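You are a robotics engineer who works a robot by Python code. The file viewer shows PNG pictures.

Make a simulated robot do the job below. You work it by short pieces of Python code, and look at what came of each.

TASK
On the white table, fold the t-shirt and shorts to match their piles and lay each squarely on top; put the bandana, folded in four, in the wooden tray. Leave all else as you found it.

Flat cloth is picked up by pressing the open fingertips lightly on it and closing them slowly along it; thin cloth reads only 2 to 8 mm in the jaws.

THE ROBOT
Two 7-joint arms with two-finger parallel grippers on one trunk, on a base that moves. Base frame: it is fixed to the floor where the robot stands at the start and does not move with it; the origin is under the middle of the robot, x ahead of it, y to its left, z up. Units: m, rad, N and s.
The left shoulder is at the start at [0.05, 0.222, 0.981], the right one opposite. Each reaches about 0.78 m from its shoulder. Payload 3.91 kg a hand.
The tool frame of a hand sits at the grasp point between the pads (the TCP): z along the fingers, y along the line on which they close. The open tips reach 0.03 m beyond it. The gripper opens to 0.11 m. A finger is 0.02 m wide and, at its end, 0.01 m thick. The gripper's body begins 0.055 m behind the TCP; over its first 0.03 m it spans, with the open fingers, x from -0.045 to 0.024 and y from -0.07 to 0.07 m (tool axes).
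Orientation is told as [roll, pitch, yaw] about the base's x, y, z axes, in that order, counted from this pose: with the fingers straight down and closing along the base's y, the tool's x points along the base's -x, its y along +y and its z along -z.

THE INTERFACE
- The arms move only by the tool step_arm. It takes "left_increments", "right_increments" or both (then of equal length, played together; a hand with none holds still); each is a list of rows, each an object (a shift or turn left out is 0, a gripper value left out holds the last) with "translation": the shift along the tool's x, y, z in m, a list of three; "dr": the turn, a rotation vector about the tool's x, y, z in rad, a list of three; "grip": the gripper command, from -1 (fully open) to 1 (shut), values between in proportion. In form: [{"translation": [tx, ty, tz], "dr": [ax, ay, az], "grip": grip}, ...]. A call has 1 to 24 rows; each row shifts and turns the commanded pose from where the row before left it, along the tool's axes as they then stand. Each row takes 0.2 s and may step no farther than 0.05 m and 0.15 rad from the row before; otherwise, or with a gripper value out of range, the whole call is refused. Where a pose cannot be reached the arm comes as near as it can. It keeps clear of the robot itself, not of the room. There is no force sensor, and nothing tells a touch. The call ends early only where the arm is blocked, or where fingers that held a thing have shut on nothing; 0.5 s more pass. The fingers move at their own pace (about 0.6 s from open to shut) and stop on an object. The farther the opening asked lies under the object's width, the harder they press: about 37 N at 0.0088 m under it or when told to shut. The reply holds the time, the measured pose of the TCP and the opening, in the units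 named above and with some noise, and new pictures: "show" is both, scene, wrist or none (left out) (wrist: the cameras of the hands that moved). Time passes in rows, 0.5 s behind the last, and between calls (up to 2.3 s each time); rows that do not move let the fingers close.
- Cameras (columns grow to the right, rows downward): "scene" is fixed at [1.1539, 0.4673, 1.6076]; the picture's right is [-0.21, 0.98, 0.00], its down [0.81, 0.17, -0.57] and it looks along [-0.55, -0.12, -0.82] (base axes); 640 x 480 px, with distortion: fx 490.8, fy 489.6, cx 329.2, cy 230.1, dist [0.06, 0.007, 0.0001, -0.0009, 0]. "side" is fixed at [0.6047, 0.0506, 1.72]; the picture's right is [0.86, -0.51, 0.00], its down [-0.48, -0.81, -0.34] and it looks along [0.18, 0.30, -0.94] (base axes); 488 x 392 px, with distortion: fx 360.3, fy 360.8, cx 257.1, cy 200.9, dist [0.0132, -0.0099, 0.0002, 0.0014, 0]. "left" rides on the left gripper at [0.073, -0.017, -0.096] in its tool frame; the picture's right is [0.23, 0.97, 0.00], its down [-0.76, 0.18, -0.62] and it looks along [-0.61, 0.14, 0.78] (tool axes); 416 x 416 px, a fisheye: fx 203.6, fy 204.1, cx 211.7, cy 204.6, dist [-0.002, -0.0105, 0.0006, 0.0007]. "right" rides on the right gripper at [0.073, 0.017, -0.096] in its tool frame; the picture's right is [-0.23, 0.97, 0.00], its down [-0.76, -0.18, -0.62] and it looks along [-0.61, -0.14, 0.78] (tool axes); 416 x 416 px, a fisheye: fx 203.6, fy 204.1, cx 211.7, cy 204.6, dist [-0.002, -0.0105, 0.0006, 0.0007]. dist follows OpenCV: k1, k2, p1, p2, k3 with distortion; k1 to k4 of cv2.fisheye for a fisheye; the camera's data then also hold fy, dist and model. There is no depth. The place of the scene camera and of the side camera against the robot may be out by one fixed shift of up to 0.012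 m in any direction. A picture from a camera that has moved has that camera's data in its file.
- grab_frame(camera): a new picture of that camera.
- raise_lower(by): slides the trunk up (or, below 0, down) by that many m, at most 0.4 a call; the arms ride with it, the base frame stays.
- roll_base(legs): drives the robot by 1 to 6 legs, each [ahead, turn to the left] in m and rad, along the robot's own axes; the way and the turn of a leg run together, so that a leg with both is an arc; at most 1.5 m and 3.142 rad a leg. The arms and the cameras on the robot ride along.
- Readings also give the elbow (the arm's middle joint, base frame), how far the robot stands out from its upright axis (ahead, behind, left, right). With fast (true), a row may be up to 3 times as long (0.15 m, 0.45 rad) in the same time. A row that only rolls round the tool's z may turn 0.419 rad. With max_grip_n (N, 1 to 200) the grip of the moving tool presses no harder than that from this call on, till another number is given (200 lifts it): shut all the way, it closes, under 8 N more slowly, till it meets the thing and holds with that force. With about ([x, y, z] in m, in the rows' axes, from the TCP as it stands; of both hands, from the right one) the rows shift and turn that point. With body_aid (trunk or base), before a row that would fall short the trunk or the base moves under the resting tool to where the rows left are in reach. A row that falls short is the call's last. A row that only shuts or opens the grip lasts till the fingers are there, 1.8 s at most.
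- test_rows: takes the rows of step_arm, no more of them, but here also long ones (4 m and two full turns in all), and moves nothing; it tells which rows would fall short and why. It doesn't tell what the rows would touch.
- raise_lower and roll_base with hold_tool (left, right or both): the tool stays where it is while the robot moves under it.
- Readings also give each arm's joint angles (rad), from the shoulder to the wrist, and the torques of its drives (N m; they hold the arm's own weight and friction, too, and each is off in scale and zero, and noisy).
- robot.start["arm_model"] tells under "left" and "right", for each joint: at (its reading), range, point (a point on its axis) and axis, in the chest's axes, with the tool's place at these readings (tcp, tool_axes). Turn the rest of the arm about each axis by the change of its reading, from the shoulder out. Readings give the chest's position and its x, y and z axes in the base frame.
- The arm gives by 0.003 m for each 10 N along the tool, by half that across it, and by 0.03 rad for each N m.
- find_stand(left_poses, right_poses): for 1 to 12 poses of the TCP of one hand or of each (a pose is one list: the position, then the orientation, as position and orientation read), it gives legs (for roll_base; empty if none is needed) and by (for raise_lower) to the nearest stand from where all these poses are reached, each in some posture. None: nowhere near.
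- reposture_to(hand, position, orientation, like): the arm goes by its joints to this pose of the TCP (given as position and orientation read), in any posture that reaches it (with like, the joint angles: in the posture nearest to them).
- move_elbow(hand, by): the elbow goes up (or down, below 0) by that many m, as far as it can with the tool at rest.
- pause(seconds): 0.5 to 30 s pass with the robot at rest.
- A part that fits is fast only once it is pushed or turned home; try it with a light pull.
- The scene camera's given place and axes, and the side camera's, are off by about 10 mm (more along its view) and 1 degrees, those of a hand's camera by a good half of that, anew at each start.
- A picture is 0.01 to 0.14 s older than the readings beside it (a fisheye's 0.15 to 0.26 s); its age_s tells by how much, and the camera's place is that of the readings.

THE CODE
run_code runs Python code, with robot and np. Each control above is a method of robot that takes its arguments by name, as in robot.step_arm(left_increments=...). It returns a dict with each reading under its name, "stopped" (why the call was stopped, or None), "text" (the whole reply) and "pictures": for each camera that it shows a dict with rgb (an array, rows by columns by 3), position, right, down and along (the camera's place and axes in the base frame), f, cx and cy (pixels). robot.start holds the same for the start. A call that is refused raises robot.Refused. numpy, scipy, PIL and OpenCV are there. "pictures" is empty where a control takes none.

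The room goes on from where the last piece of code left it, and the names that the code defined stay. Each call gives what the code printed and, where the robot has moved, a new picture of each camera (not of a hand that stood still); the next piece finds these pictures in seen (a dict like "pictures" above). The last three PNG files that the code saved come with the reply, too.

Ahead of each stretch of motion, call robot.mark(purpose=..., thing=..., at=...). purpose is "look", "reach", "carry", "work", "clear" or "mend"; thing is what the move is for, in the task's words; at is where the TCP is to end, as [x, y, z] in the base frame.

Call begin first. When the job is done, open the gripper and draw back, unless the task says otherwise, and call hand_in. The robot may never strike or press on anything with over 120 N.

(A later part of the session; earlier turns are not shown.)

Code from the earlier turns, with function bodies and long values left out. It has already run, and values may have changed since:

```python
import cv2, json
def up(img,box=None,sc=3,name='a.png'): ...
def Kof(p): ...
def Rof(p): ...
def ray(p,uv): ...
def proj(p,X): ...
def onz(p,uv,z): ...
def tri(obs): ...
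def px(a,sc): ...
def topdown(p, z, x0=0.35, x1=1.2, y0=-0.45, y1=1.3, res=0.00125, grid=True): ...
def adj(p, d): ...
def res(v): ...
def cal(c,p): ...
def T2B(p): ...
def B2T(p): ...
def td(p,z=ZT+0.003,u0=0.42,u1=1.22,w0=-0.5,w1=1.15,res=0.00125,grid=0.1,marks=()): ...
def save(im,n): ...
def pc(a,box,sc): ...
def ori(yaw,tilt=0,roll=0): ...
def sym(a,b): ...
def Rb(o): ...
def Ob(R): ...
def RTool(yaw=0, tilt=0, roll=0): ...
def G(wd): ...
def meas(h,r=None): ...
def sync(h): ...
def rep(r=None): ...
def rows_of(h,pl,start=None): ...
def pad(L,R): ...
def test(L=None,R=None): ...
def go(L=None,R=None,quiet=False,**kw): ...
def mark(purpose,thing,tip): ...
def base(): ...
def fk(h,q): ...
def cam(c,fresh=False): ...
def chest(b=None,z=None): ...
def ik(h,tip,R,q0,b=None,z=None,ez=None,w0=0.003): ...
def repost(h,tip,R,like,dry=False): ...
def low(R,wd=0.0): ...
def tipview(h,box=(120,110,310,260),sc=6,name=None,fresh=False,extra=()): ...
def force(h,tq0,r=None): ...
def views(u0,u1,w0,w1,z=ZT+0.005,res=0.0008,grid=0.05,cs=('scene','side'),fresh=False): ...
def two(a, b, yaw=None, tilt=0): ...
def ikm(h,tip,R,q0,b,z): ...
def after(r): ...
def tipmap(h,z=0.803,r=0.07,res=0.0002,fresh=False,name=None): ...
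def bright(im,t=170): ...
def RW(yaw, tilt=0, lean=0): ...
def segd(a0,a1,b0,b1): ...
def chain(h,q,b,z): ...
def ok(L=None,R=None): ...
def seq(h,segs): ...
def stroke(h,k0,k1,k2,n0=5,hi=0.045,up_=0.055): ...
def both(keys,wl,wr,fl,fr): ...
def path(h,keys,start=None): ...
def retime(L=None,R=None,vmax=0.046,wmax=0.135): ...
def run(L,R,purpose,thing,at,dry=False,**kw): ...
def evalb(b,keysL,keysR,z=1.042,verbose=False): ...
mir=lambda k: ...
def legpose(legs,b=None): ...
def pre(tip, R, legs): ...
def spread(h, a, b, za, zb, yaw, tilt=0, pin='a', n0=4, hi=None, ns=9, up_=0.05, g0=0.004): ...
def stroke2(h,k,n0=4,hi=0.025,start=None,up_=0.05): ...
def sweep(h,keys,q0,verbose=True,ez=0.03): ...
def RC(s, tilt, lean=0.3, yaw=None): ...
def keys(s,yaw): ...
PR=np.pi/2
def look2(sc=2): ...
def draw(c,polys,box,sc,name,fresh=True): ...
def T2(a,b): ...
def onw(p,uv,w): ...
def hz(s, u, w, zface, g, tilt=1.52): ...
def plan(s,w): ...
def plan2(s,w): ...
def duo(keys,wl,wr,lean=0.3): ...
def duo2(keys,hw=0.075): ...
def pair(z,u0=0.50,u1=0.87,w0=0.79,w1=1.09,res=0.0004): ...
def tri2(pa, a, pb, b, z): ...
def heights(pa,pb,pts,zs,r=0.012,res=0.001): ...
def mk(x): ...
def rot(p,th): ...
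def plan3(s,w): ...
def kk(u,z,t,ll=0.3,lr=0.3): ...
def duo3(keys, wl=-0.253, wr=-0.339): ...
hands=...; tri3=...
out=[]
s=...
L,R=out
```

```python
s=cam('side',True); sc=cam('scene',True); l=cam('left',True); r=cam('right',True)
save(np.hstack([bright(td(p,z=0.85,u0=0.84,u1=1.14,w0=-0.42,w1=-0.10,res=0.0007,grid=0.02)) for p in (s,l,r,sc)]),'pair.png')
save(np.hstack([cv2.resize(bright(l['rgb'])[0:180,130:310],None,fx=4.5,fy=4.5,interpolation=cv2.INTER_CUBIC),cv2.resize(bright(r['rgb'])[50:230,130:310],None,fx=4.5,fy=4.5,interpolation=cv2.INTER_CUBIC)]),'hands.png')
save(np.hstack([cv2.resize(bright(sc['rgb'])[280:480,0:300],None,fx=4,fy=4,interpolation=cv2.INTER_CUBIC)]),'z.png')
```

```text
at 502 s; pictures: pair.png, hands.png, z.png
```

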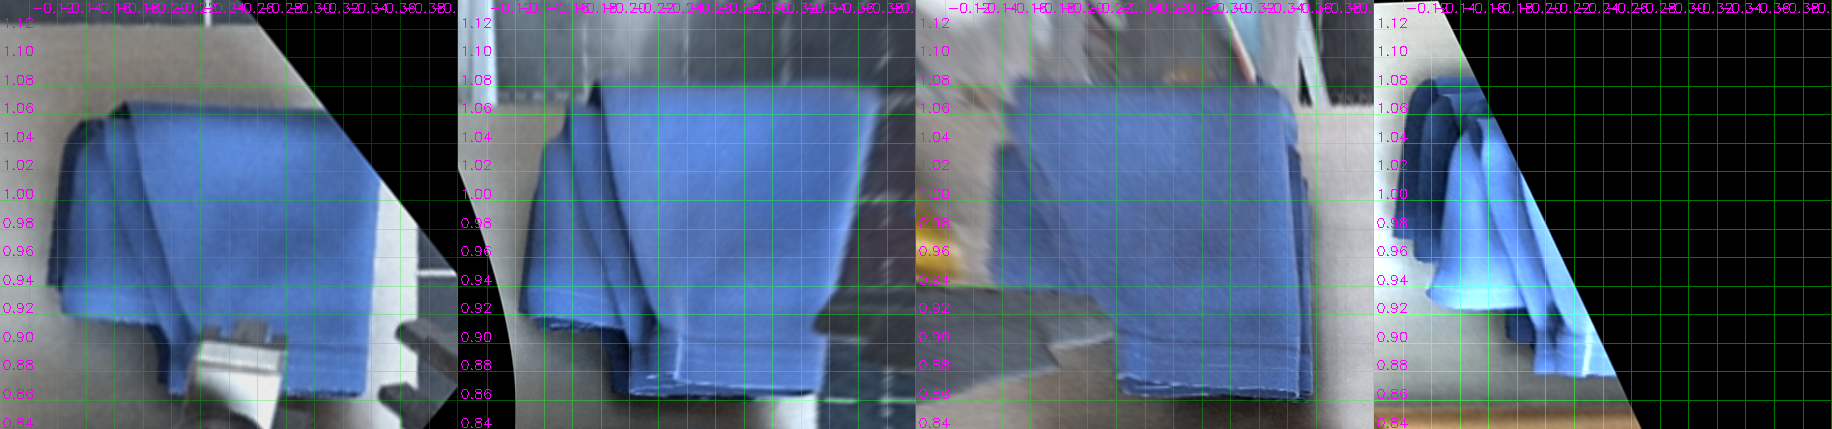

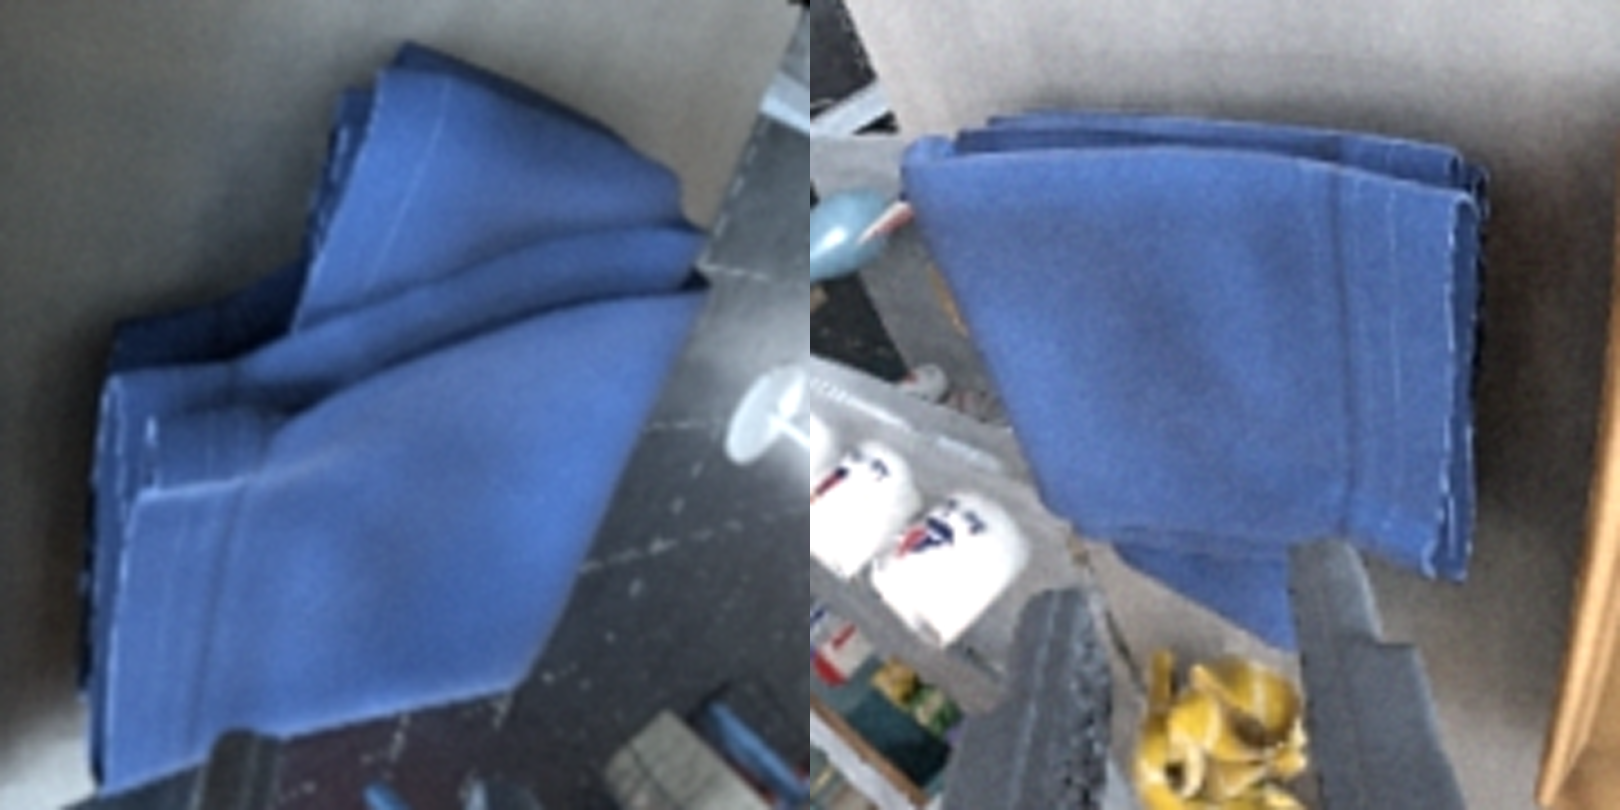

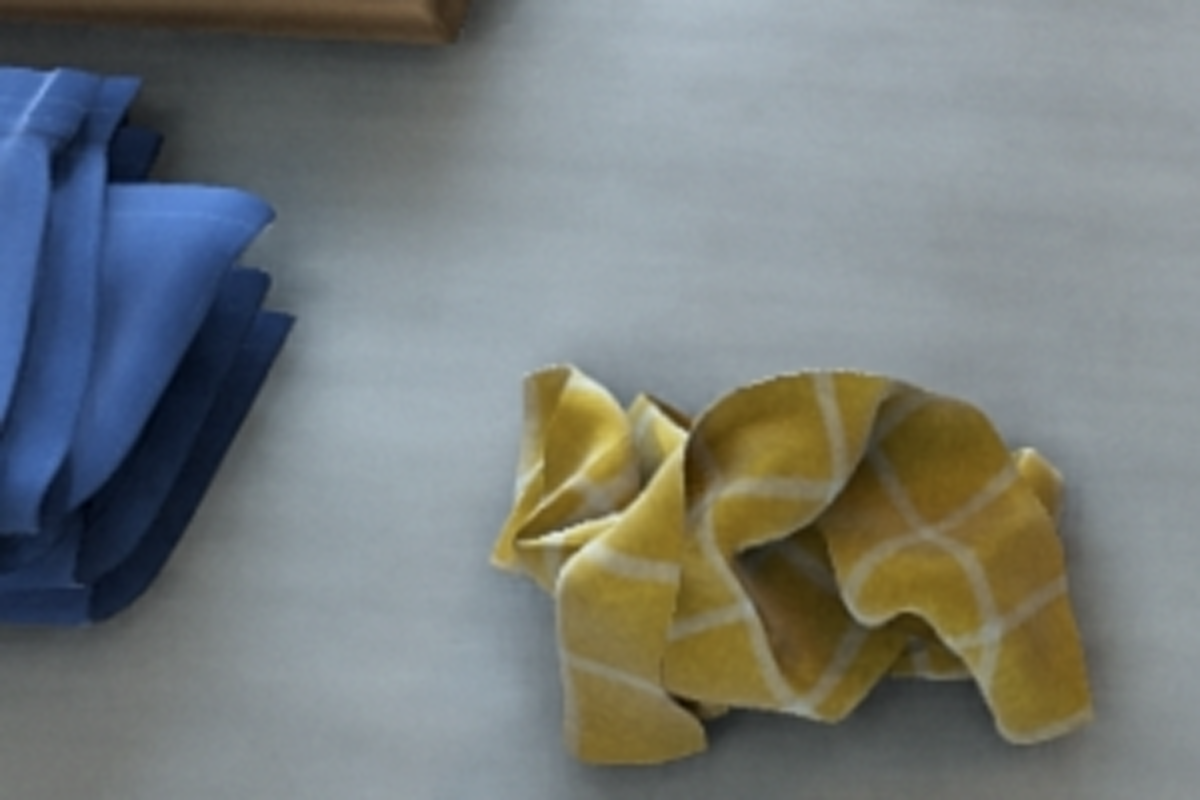

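```python
def avg(c,n=6):
    ps=[cam(c,True) for _ in range(n)]; p=dict(ps[-1]); p['rgb']=np.mean([q['rgb'].astype(float) for q in ps],0).astype(np.uint8); return p
S=avg('side');SC=avg('scene')
save(np.hstack([bright(td(p,z=0.83,u0=0.92,u1=1.16,w0=-0.08,w1=0.26,res=0.0004,grid=0.04)) for p in (S,SC)]),'pair.png')
save(cv2.resize(bright(S['rgb'])[130:245,300:400],None,fx=8,fy=8,interpolation=cv2.INTER_LANCZOS4),'z1.png')
save(cv2.resize(bright(SC['rgb'])[360:480,110:285],None,fx=8,fy=8,interpolation=cv2.INTER_LANCZOS4),'z2.png')
print(B2T(S['position']),B2T(SC['position']))
```

```text
[ 0.60394341 -0.04009353  1.71706016] [1.2258102  0.29010929 1.60417823]
at 502 s; pictures: pair.png, z1.png, z2.png
```

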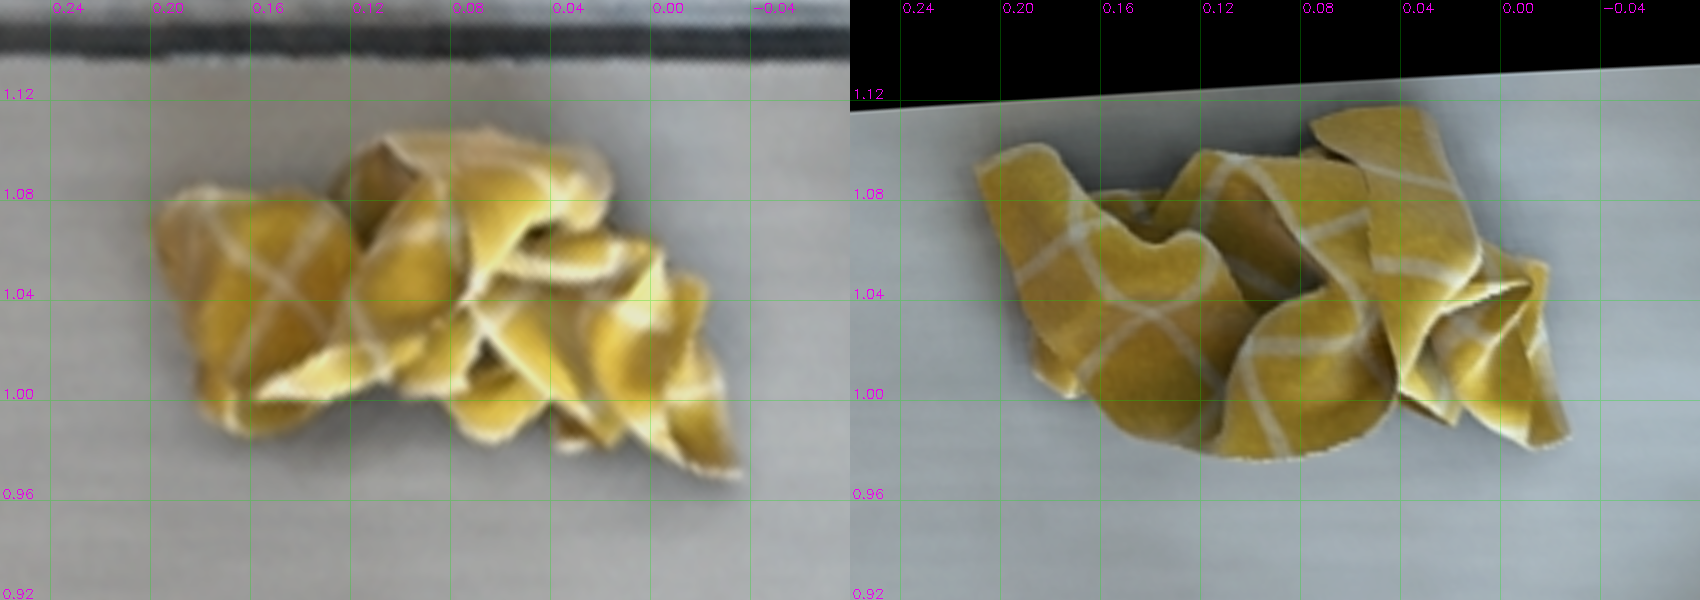

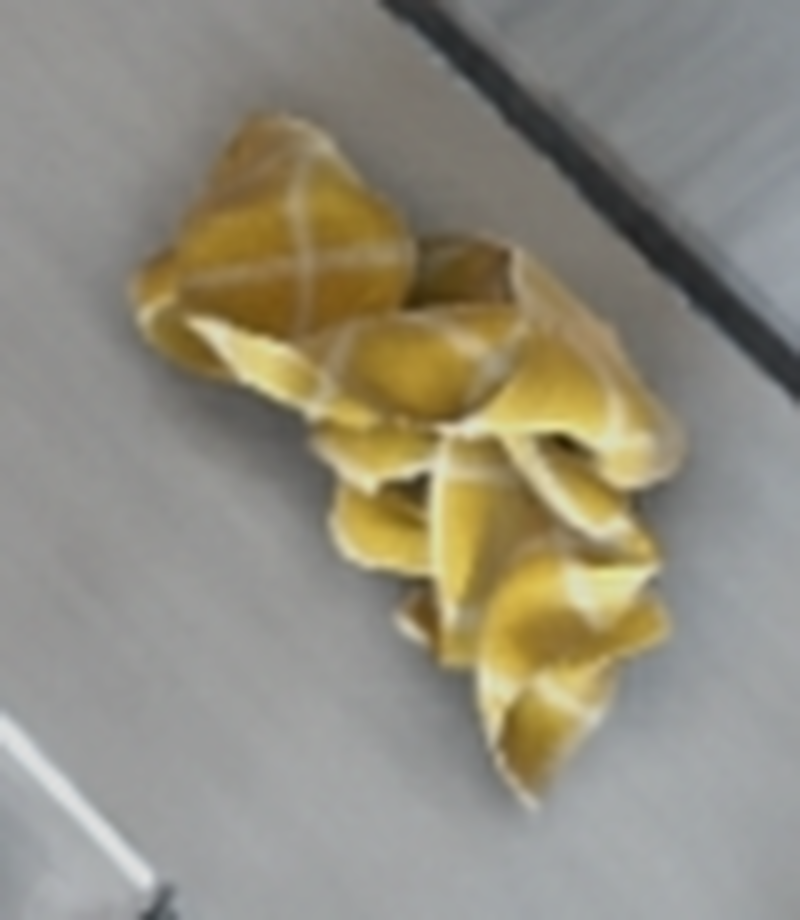

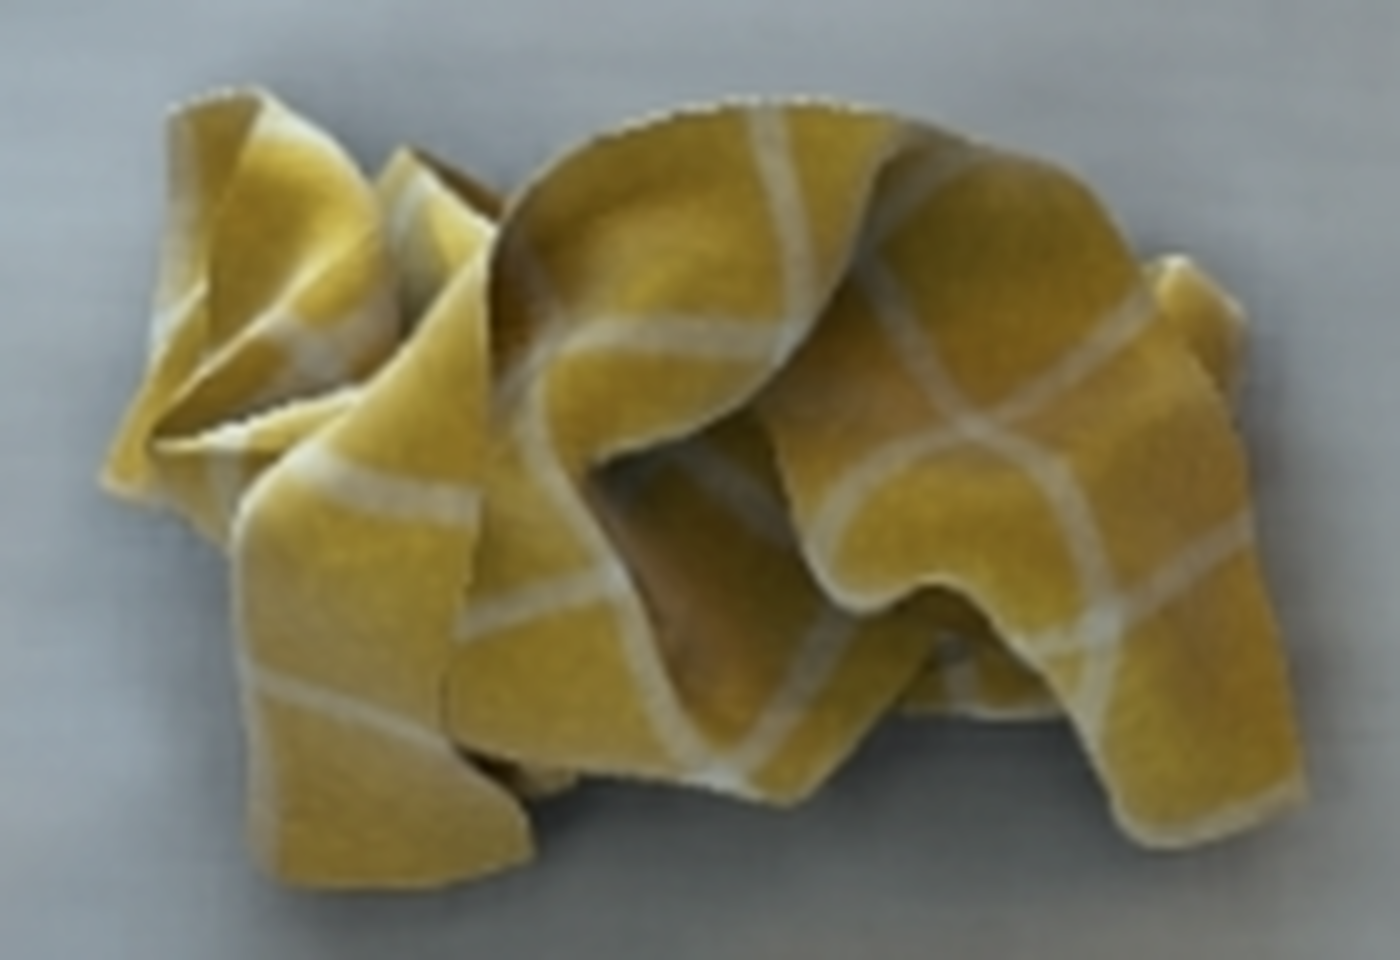

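```python
def lowpt(R,wd):
    # offset from the tip centre to the middle of the lowest finger's outer end edge, and extra drop of its corner
    y=R[:,1]*np.sign(R[2,1]); return -y*(wd/2+0.01), 0.01*abs(R[2,0])
out=[]
for h,s,w,yw,ln in(('left',1,-0.215,None,0.42),('right',-1,-0.312,PR,0.2)):
    R_=RC(s,0.8,ln,yw); o,e=lowpt(R_,0.03); p=np.array([1.05,w,0.830+e*0.5])-o
    print(h,p)
    out.append(seq(h,[[(7,p+[-0.004,0,0.05],R_),(11,p)],[(2,None)],[(3,p+[-0.005,0,0.055])]]))
L,R=out
RL=RC(1,0.55,0.1)
L2=path('left',[(7,(1.02,0.0,0.97),RC(1,0.68,0.28),0.04),(14,(1.05,0.22,0.94),RL,0.05)],L[-1])
R2=path('right',[(10,(0.86,-0.25,1.0),RC(-1,0.6,0.3,PR),0.04)],R[-1])
print(run(L+L2,R+R2,'work','shorts',(1.05,-0.26,0.84),dry=True))
```

```text
left [ 1.06741767 -0.215       0.84935435]
right [ 1.06741767 -0.312       0.84862597]
left max step 0.039 0.032 rows 30
right max step 0.039 0.022 rows 30
every row is in reach
True
at 502 s; pictures: scene, side
```

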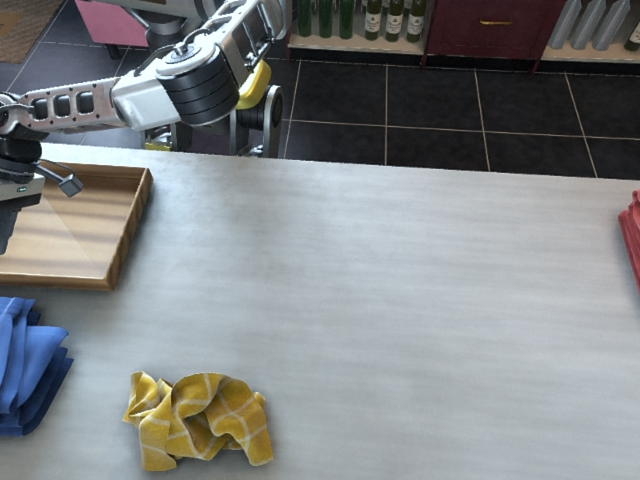

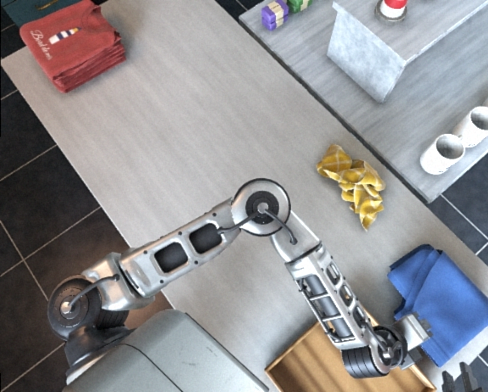

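```python
mark('work','shorts',(1.067,-0.263,0.849)); go(L,R,quiet=True)
L2=path('left',[(8,(1.04,0.05,0.96),RC(1,0.62,0.2),0.04)])
mark('reach','bandana',(1.08,0.21,0.84)); go(L2,R2[:8],quiet=True)
PB1=avg('left',3)
L3=path('left',[(6,(1.05,0.22,0.94),RL,0.05)])
go(L3,R2[8:])
PB2=avg('left',3)
save(np.hstack([cv2.resize(bright(p['rgb'])[0:260,80:340],None,fx=3.5,fy=3.5,interpolation=cv2.INTER_CUBIC) for p in (PB1,PB2)]),'hands.png')
save(np.hstack([bright(td(p,z=0.83,u0=0.92,u1=1.16,w0=-0.08,w1=0.26,res=0.0004,grid=0.04)) for p in (PB1,PB2)]),'pair.png')
s=cam('side',True); sc=cam('scene',True); r=cam('right',True)
save(np.hstack([bright(td(p,z=0.845,u0=0.84,u1=1.14,w0=-0.42,w1=-0.10,res=0.0006,grid=0.02)) for p in (s,r,sc)]),'z.png')
```

```text
t 509.7 stopped None base [ 0.347 -0.068] -0.159 chest z 1.1536
  left tip [1.0483 0.2204 0.9407] rpy [ 0.555 -0.087 -1.622] err [-1.7  0.4  0.7] w 0.0503 q [1.73, 0.906, -1.948, 1.166, 1.623, -0.834, -1.147] elb [0.66 0.33 1.18]
  right tip [ 0.859  -0.2501  1.0003] rpy [-0.62  -0.246  1.741] err [-1.  -0.1  0.3] w 0.0391 q [1.396, 0.78, -1.281, 1.873, 1.23, -1.159, -0.724] elb [ 0.55 -0.53  1.12]
at 510 s; pictures: scene, right, left, side, hands.png, pair.png, z.png
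```

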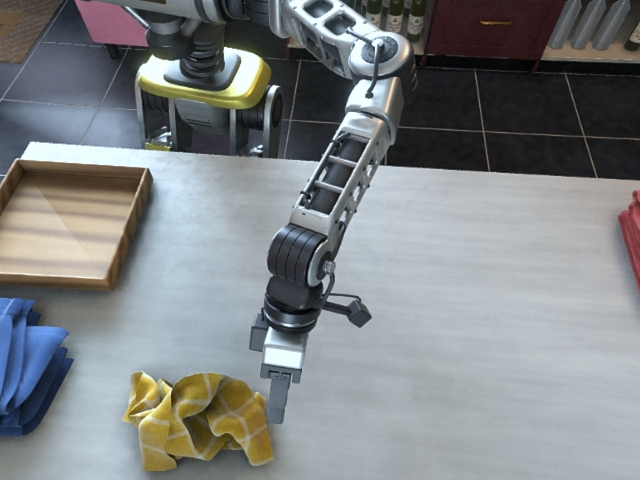

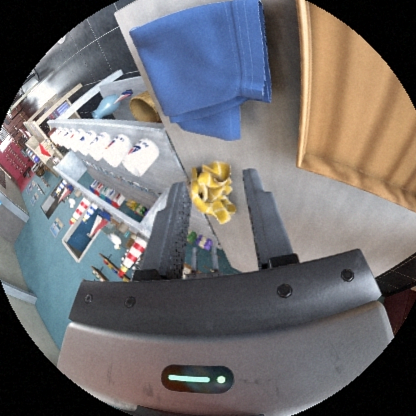

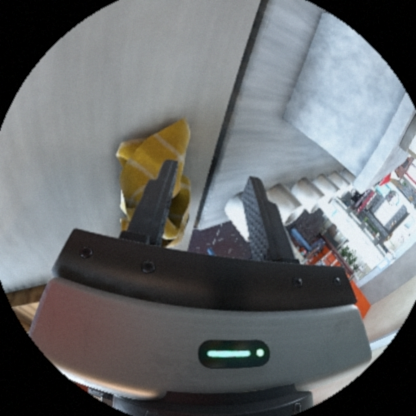

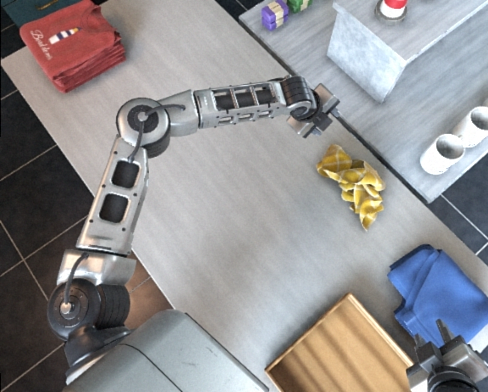

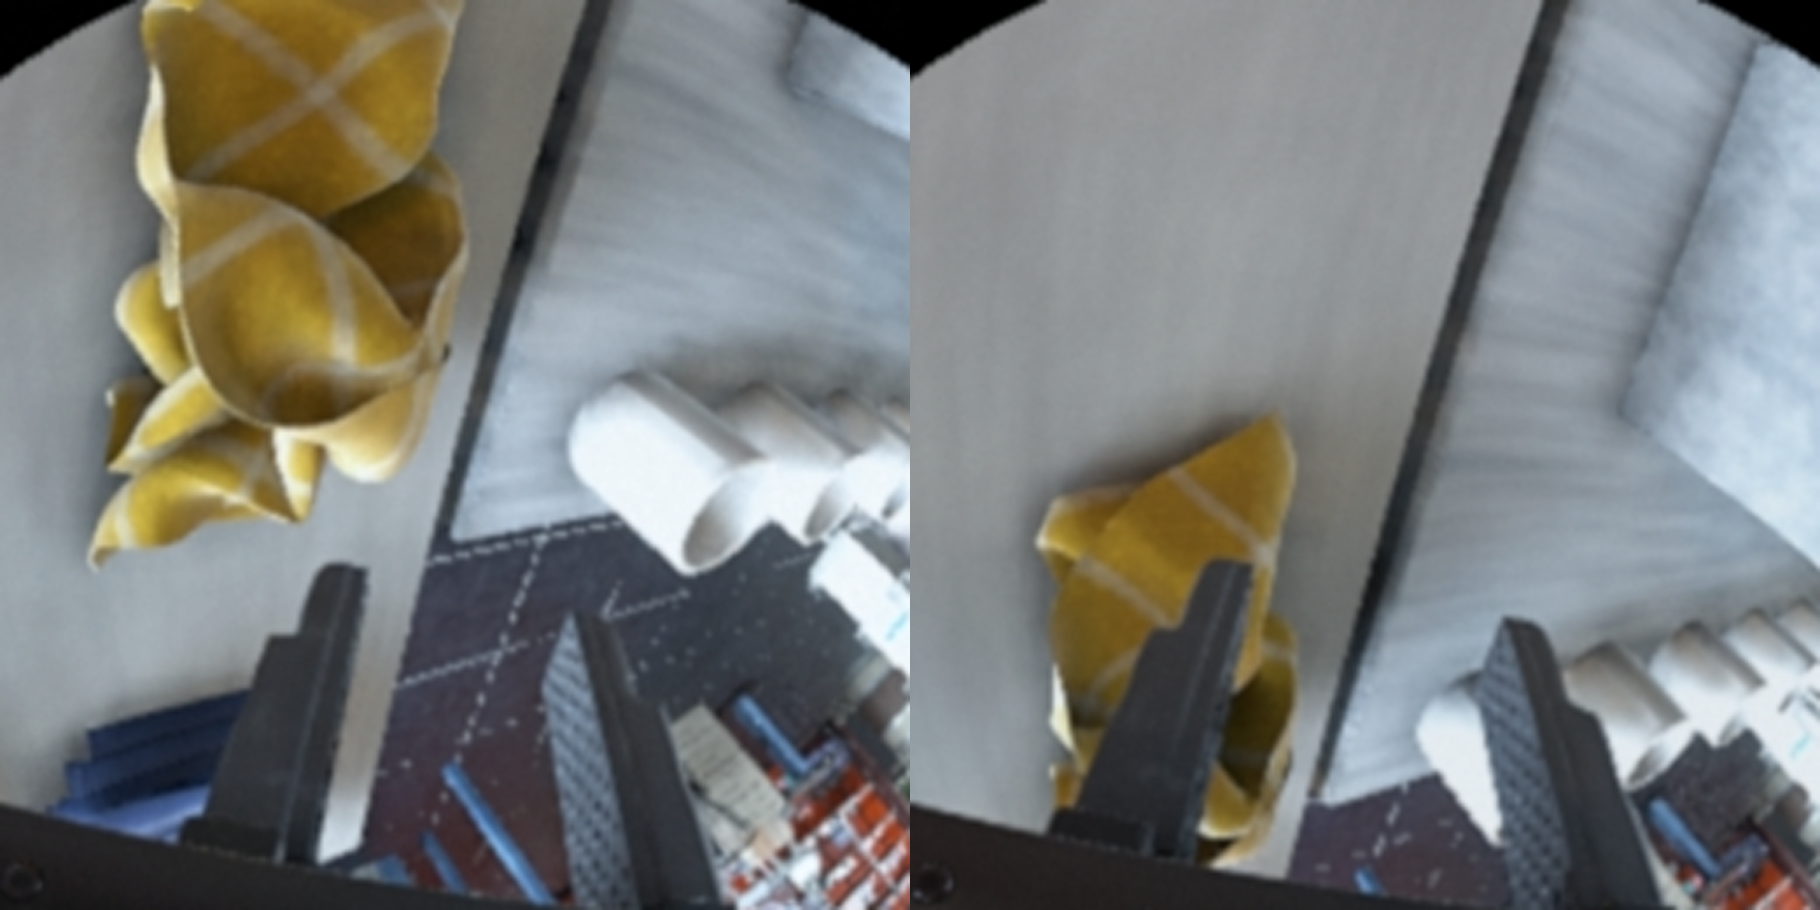

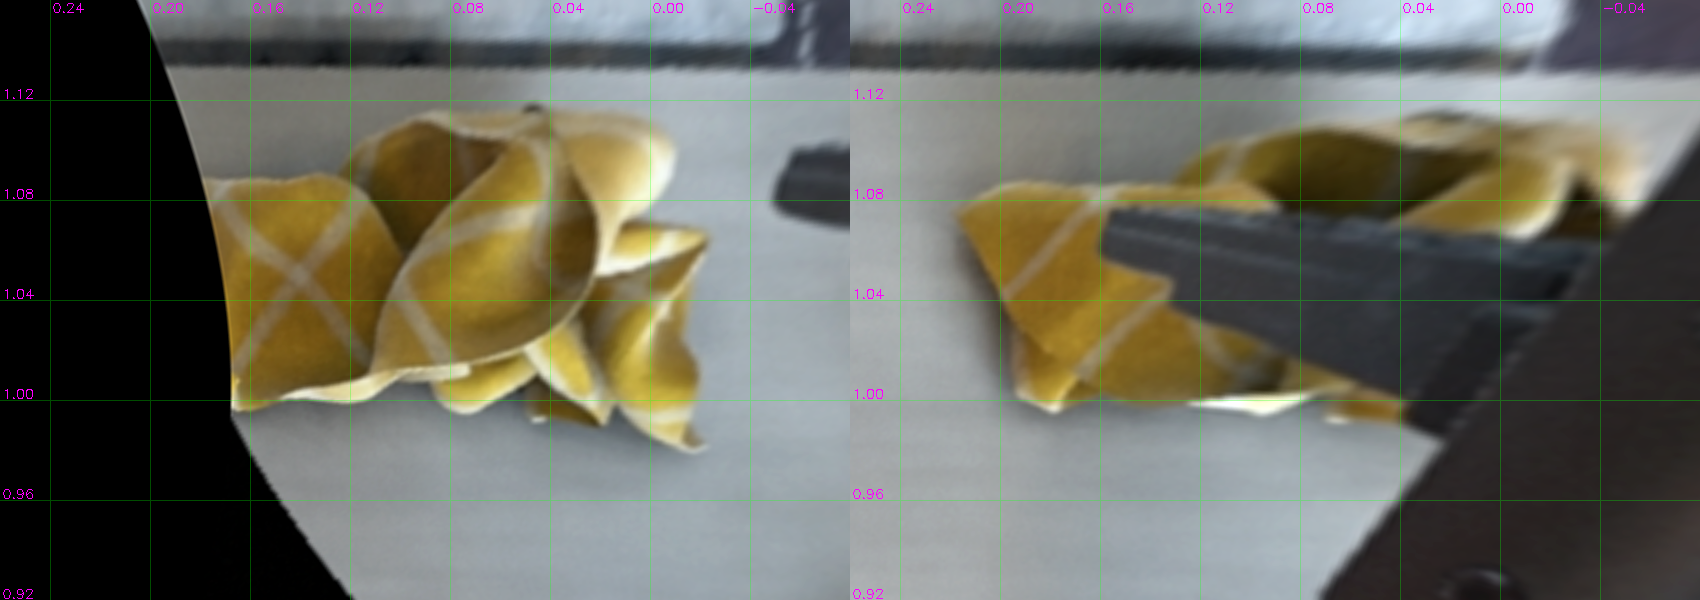

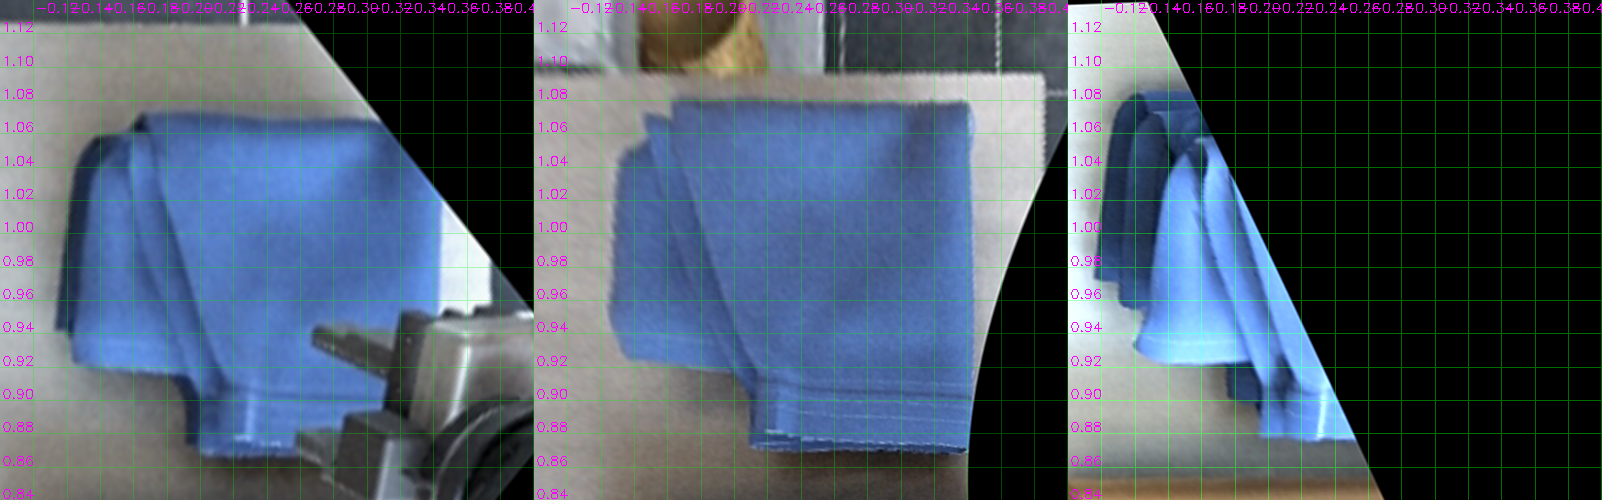

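```python
print(B2T(PB1['position']),B2T(PB2['position']))
for n,a,b in(('tip',(1.075,0.218),(1.093,0.21)),('e2',(1.04,0.198),(1.049,0.193)),('x2',(1.08,0.162),(1.068,0.169)),('e3',(1.008,0.169),(1.008,0.168))):
    print(n,tri2(PB2,a,SC,b,0.83))
print('x3',tri2(PB1,(1.05,0.141),SC,(1.034,0.141),0.83),tri2(S,(1.048,0.147),SC,(1.034,0.141),0.83))
print('x2',tri2(PB1,(1.083,0.172),SC,(1.068,0.169),0.83))
# tray
save(np.hstack([bright(td(p,z=z,u0=0.53,u1=0.87,w0=-0.43,w1=-0.08,res=0.0006,grid=0.02)) for p,z in ((avg('scene'),0.835),(avg('side'),0.835),(avg('right'),0.835))]),'pair.png')
save(cv2.resize(bright(PB2['rgb'])[105:205,105:205],None,fx=9,fy=9,interpolation=cv2.INTER_LANCZOS4),'z1.png')
```

```text
[0.96030768 0.1462637  1.03970777] [0.97034339 0.30529546 1.03241909]
tip (array([1.0885, 0.2071, 0.8041]), np.float64(0.0003))
e2 (array([1.0453, 0.1907, 0.8153]), np.float64(0.0005))
x2 (array([1.0715, 0.172 , 0.845 ]), np.float64(0.0007))
e3 (array([1.008 , 0.1681, 0.829 ]), np.float64(0.0003))
x3 (array([1.0399, 0.1434, 0.8523]), np.float64(0.0019)) (array([1.0387, 0.1438, 0.8478]), np.float64(0.0007))
x2 (array([1.072 , 0.1708, 0.8481]), np.float64(0.0011))
at 510 s; pictures: pair.png, z1.png
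```

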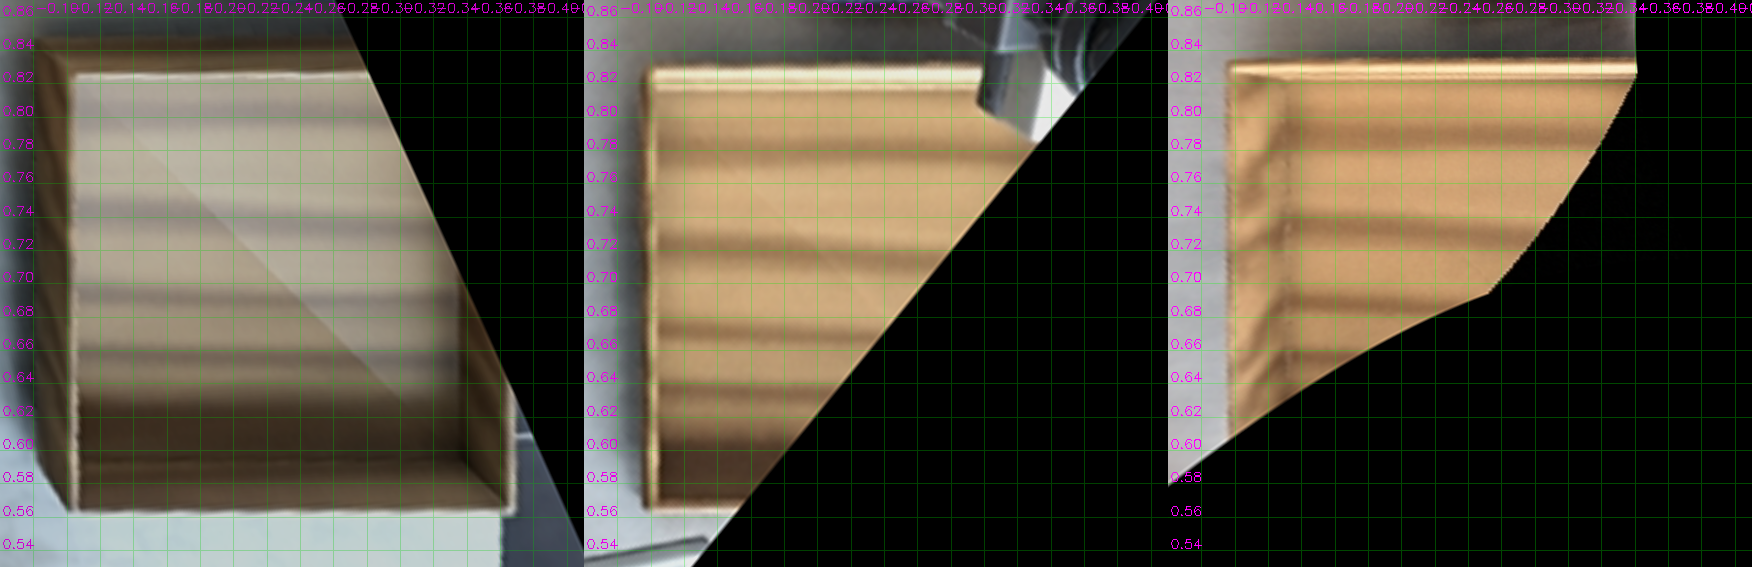

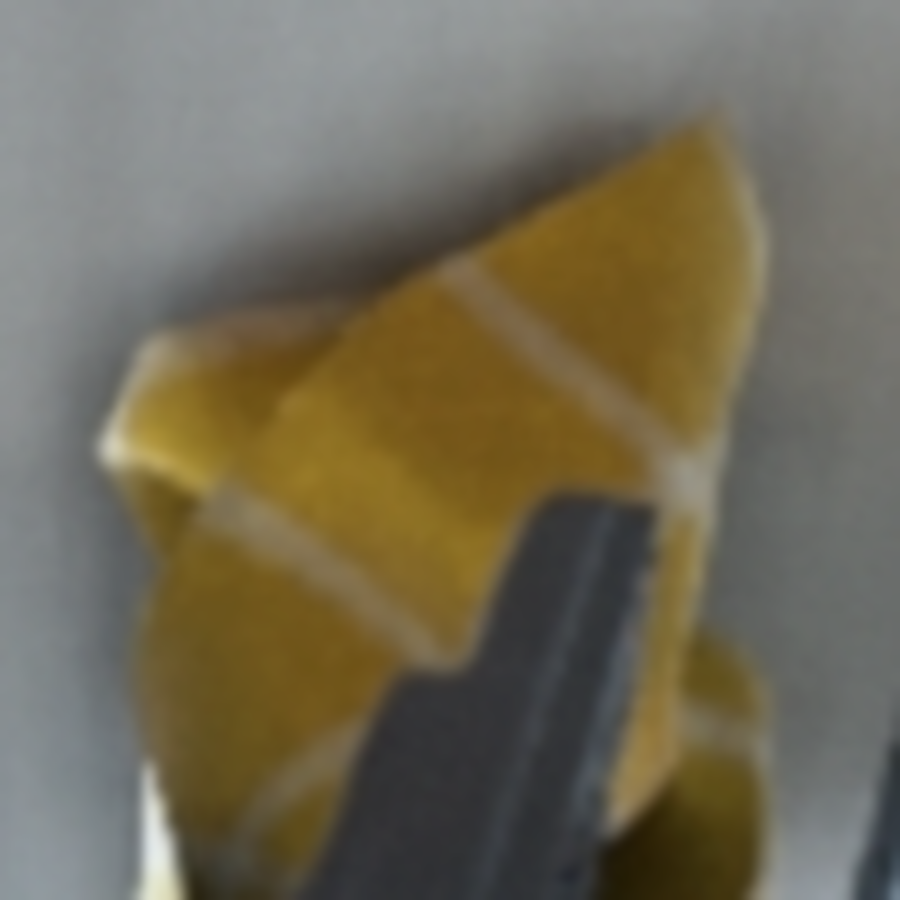

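```python
for h in('left','right'): print(h,[np.round(j['range'],2).tolist() for j in robot.start['arm_model'][h]['joints']] if 'joints' in robot.start['arm_model'][h] else robot.start['arm_model'][h])
RA=RTool(-0.43,0.6); print(RA.round(2))
A=np.array([1.0885,0.207]); dg=np.array([np.sin(0.43),np.cos(0.43)])
# lowest edge of the tips lies 0.01 along +x (near side) from the tip centre
off=0.01*RA[:,0]*(-np.sign(RA[2,0])); print(off)
pA=np.r_[A,0.7992]-off
L=path('left',[(8,pA+[-0.004,0,0.06],RA,0.04),(10,pA+[0,0,0.04])])
if run(L,None,'reach','bandana',pA,dry=True):
    run(L,None,'reach','bandana',pA)
    p=avg('left',3); save(cv2.resize(bright(p['rgb'])[40:280,90:330],None,fx=4,fy=4,interpolation=cv2.INTER_CUBIC),'z1.png')
    tipmap('left',z=0.804)
```

```text
left {'at': [0.18361, 2.13611, 0.27629, 1.86837, 2.26299, -1.80275, 0.41277], 'range': [[-1.15192, 2.96706], [-0.40143, 2.56563], [-2.56563, 2.56563], [0.03491, 2.51327], [-2.86234, 2.86234], [-2.00713, 2.00713], [-3.00197, 3.00197]], 'point': [[0.05, 0.1578, 0.0], [0.05, 0.2222, 0.0], [0.0413, 0.2976, 0.047], [0.039, 0.4706, 0.1648], [0.1247, 0.4502, 0.1984], [0.2995, 0.3744, 0.2435], [0.2995, 0.3744, 0.1885]], 'axis': [[0.0, -1.0, 0.0], [0.9832, 0.0, 0.1826], [0.0978, -0.8444, -0.5266], [0.4166, 0.5153, -0.7489], [-0.8928, 0.3873, -0.2301], [-0.3979, -0.9174, -0.0004], [-0.0004, -0.0003, 1.0]], 'slides': [False, False, False, False, False, False, False], 'tcp': [0.2996, 0.3744, 0.0535], 'tool_axes': [[-1.0, -0.0036, -0.0004], [-0.0036, 1.0, 0.0003], [0.0004, 0.0003, -1.0]]}
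right {'at': [2.08532, -0.01187, -1.56678, 1.26903, -1.07582, 1.71444, -1.82282], 'range': [[-1.15192, 2.96706], [-0.40143, 2.56563], [-2.56563, 2.56563], [0.03491, 2.51327], [-2.86234, 2.86234], [-2.00713, 2.00713], [-3.00197, 3.00197]], 'point': [[0.05, -0.1578, 0.0], [0.05, -0.2222, 0.0], [0.1277, -0.2212, 0.0439], [0.3088, -0.1987, 0.1464], [0.3483, -0.1161, 0.1691], [0.3966, 0.0715, 0.1973], [0.3967, 0.0716, 0.1423]], 'axis': [[0.0, -1.0, 0.0], [0.492, 0.0, -0.8706], [0.8705, 0.0118, 0.492], [-0.492, -0.0041, 0.8706], [0.247, 0.9583, 0.1441], [-0.9683, 0.2496, -0.0005], [0.0007, 0.0007, -1.0]], 'slides': [False, False, False, False, False, False, False], 'tcp': [0.3968, 0.0717, 0.0073], 'tool_axes': [[-1.0, 0.0002, -0.0007], [0.0002, 1.0, 0.0007], [0.0007, 0.0007, -1.0]]}
[[-0.75  0.42  0.51]
 [ 0.34  0.91 -0.24]
 [-0.56  0.   -0.83]]
[-0.00750202  0.00344058 -0.00564642]
left max step 0.011 0.135 rows 11
every row is in reach
left max step 0.011 0.135 rows 11
every row is in reach
t 512.3 stopped None base [ 0.347 -0.068] -0.159 chest z 1.1538
  left tip [1.0946 0.2033 0.8452] rpy [ 0.002 -0.602 -0.432] err [-1.4 -0.3  0.3] w 0.0413 q [1.382, 0.627, -1.745, 0.562, 2.021, -0.737, -0.504] elb [0.7  0.26 1.1 ]
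  right tip [ 0.8591 -0.2501  1.0003] rpy [-0.62  -0.246  1.741] err [-0.9 -0.1  0.3] w 0.0391 q [1.395, 0.78, -1.281, 1.873, 1.23, -1.159, -0.723] elb [ 0.55 -0.53  1.12]
at 512 s; pictures: scene, left, side, z1.png, m_left.png
```

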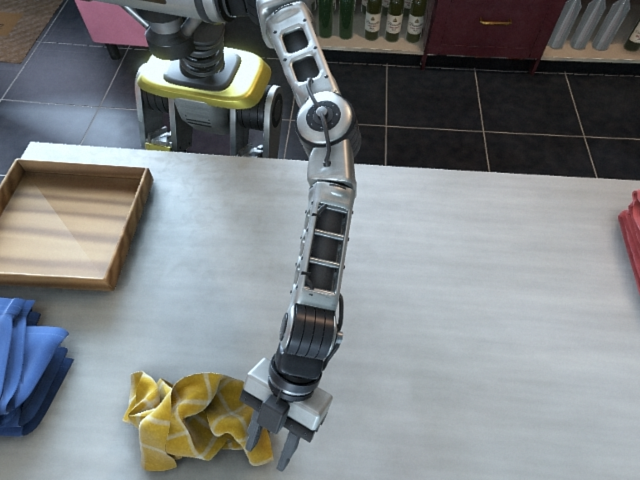

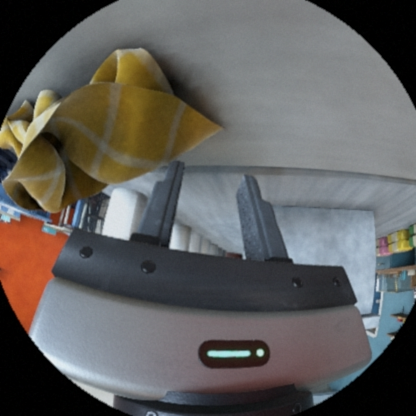

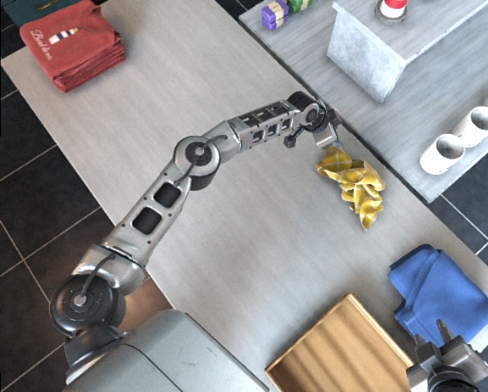

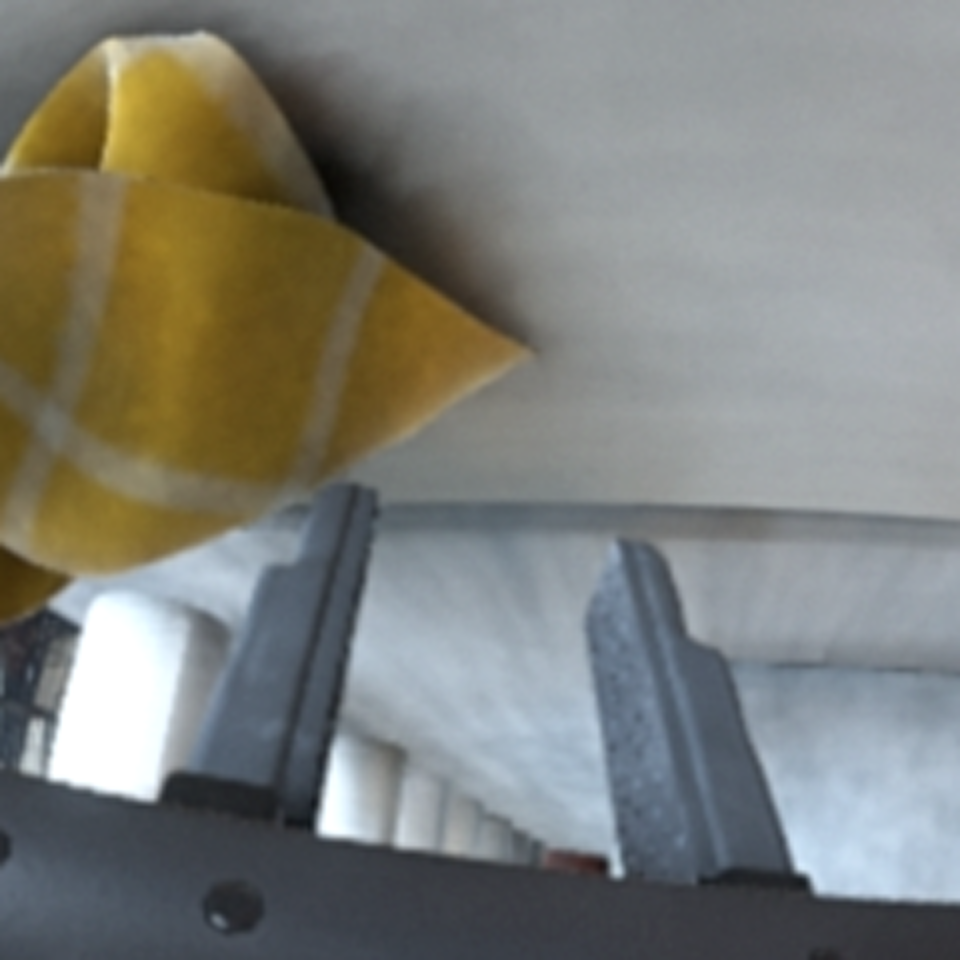

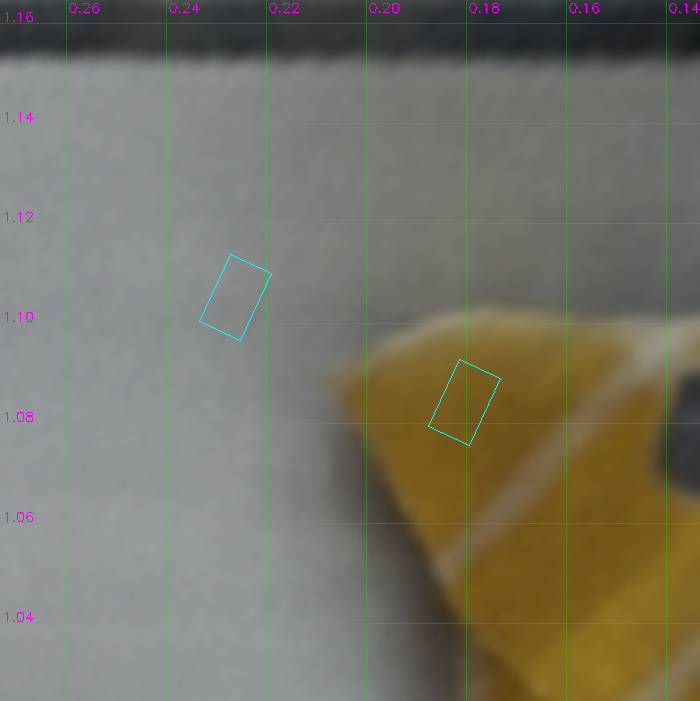

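```python
pA2=pA+[-0.003,0.001,0]
L=path('left',[(5,pA2)])
run(L,None,'reach','bandana',pA2)
p=avg('left',3); save(cv2.resize(bright(p['rgb'])[40:280,90:330],None,fx=4,fy=4,interpolation=cv2.INTER_CUBIC),'z1.png')
tipmap('left',z=0.802)
```

```text
left max step 0.008 0.0 rows 5
every row is in reach
t 513.7 stopped None base [ 0.347 -0.068] -0.159 chest z 1.1538
  left tip [1.0915 0.204  0.8071] rpy [-0.    -0.606 -0.43 ] err [-1.5 -0.6  2.3] w 0.0413 q [1.283, 0.562, -1.67, 0.429, 2.056, -0.712, -0.618] elb [0.7  0.24 1.08]
  right tip [ 0.8589 -0.2502  1.0005] rpy [-0.62  -0.246  1.741] err [-1.1 -0.2  0.5] w 0.0391 q [1.395, 0.78, -1.283, 1.873, 1.23, -1.157, -0.723] elb [ 0.55 -0.53  1.12]
at 514 s; pictures: scene, left, side, z1.png, m_left.png
```

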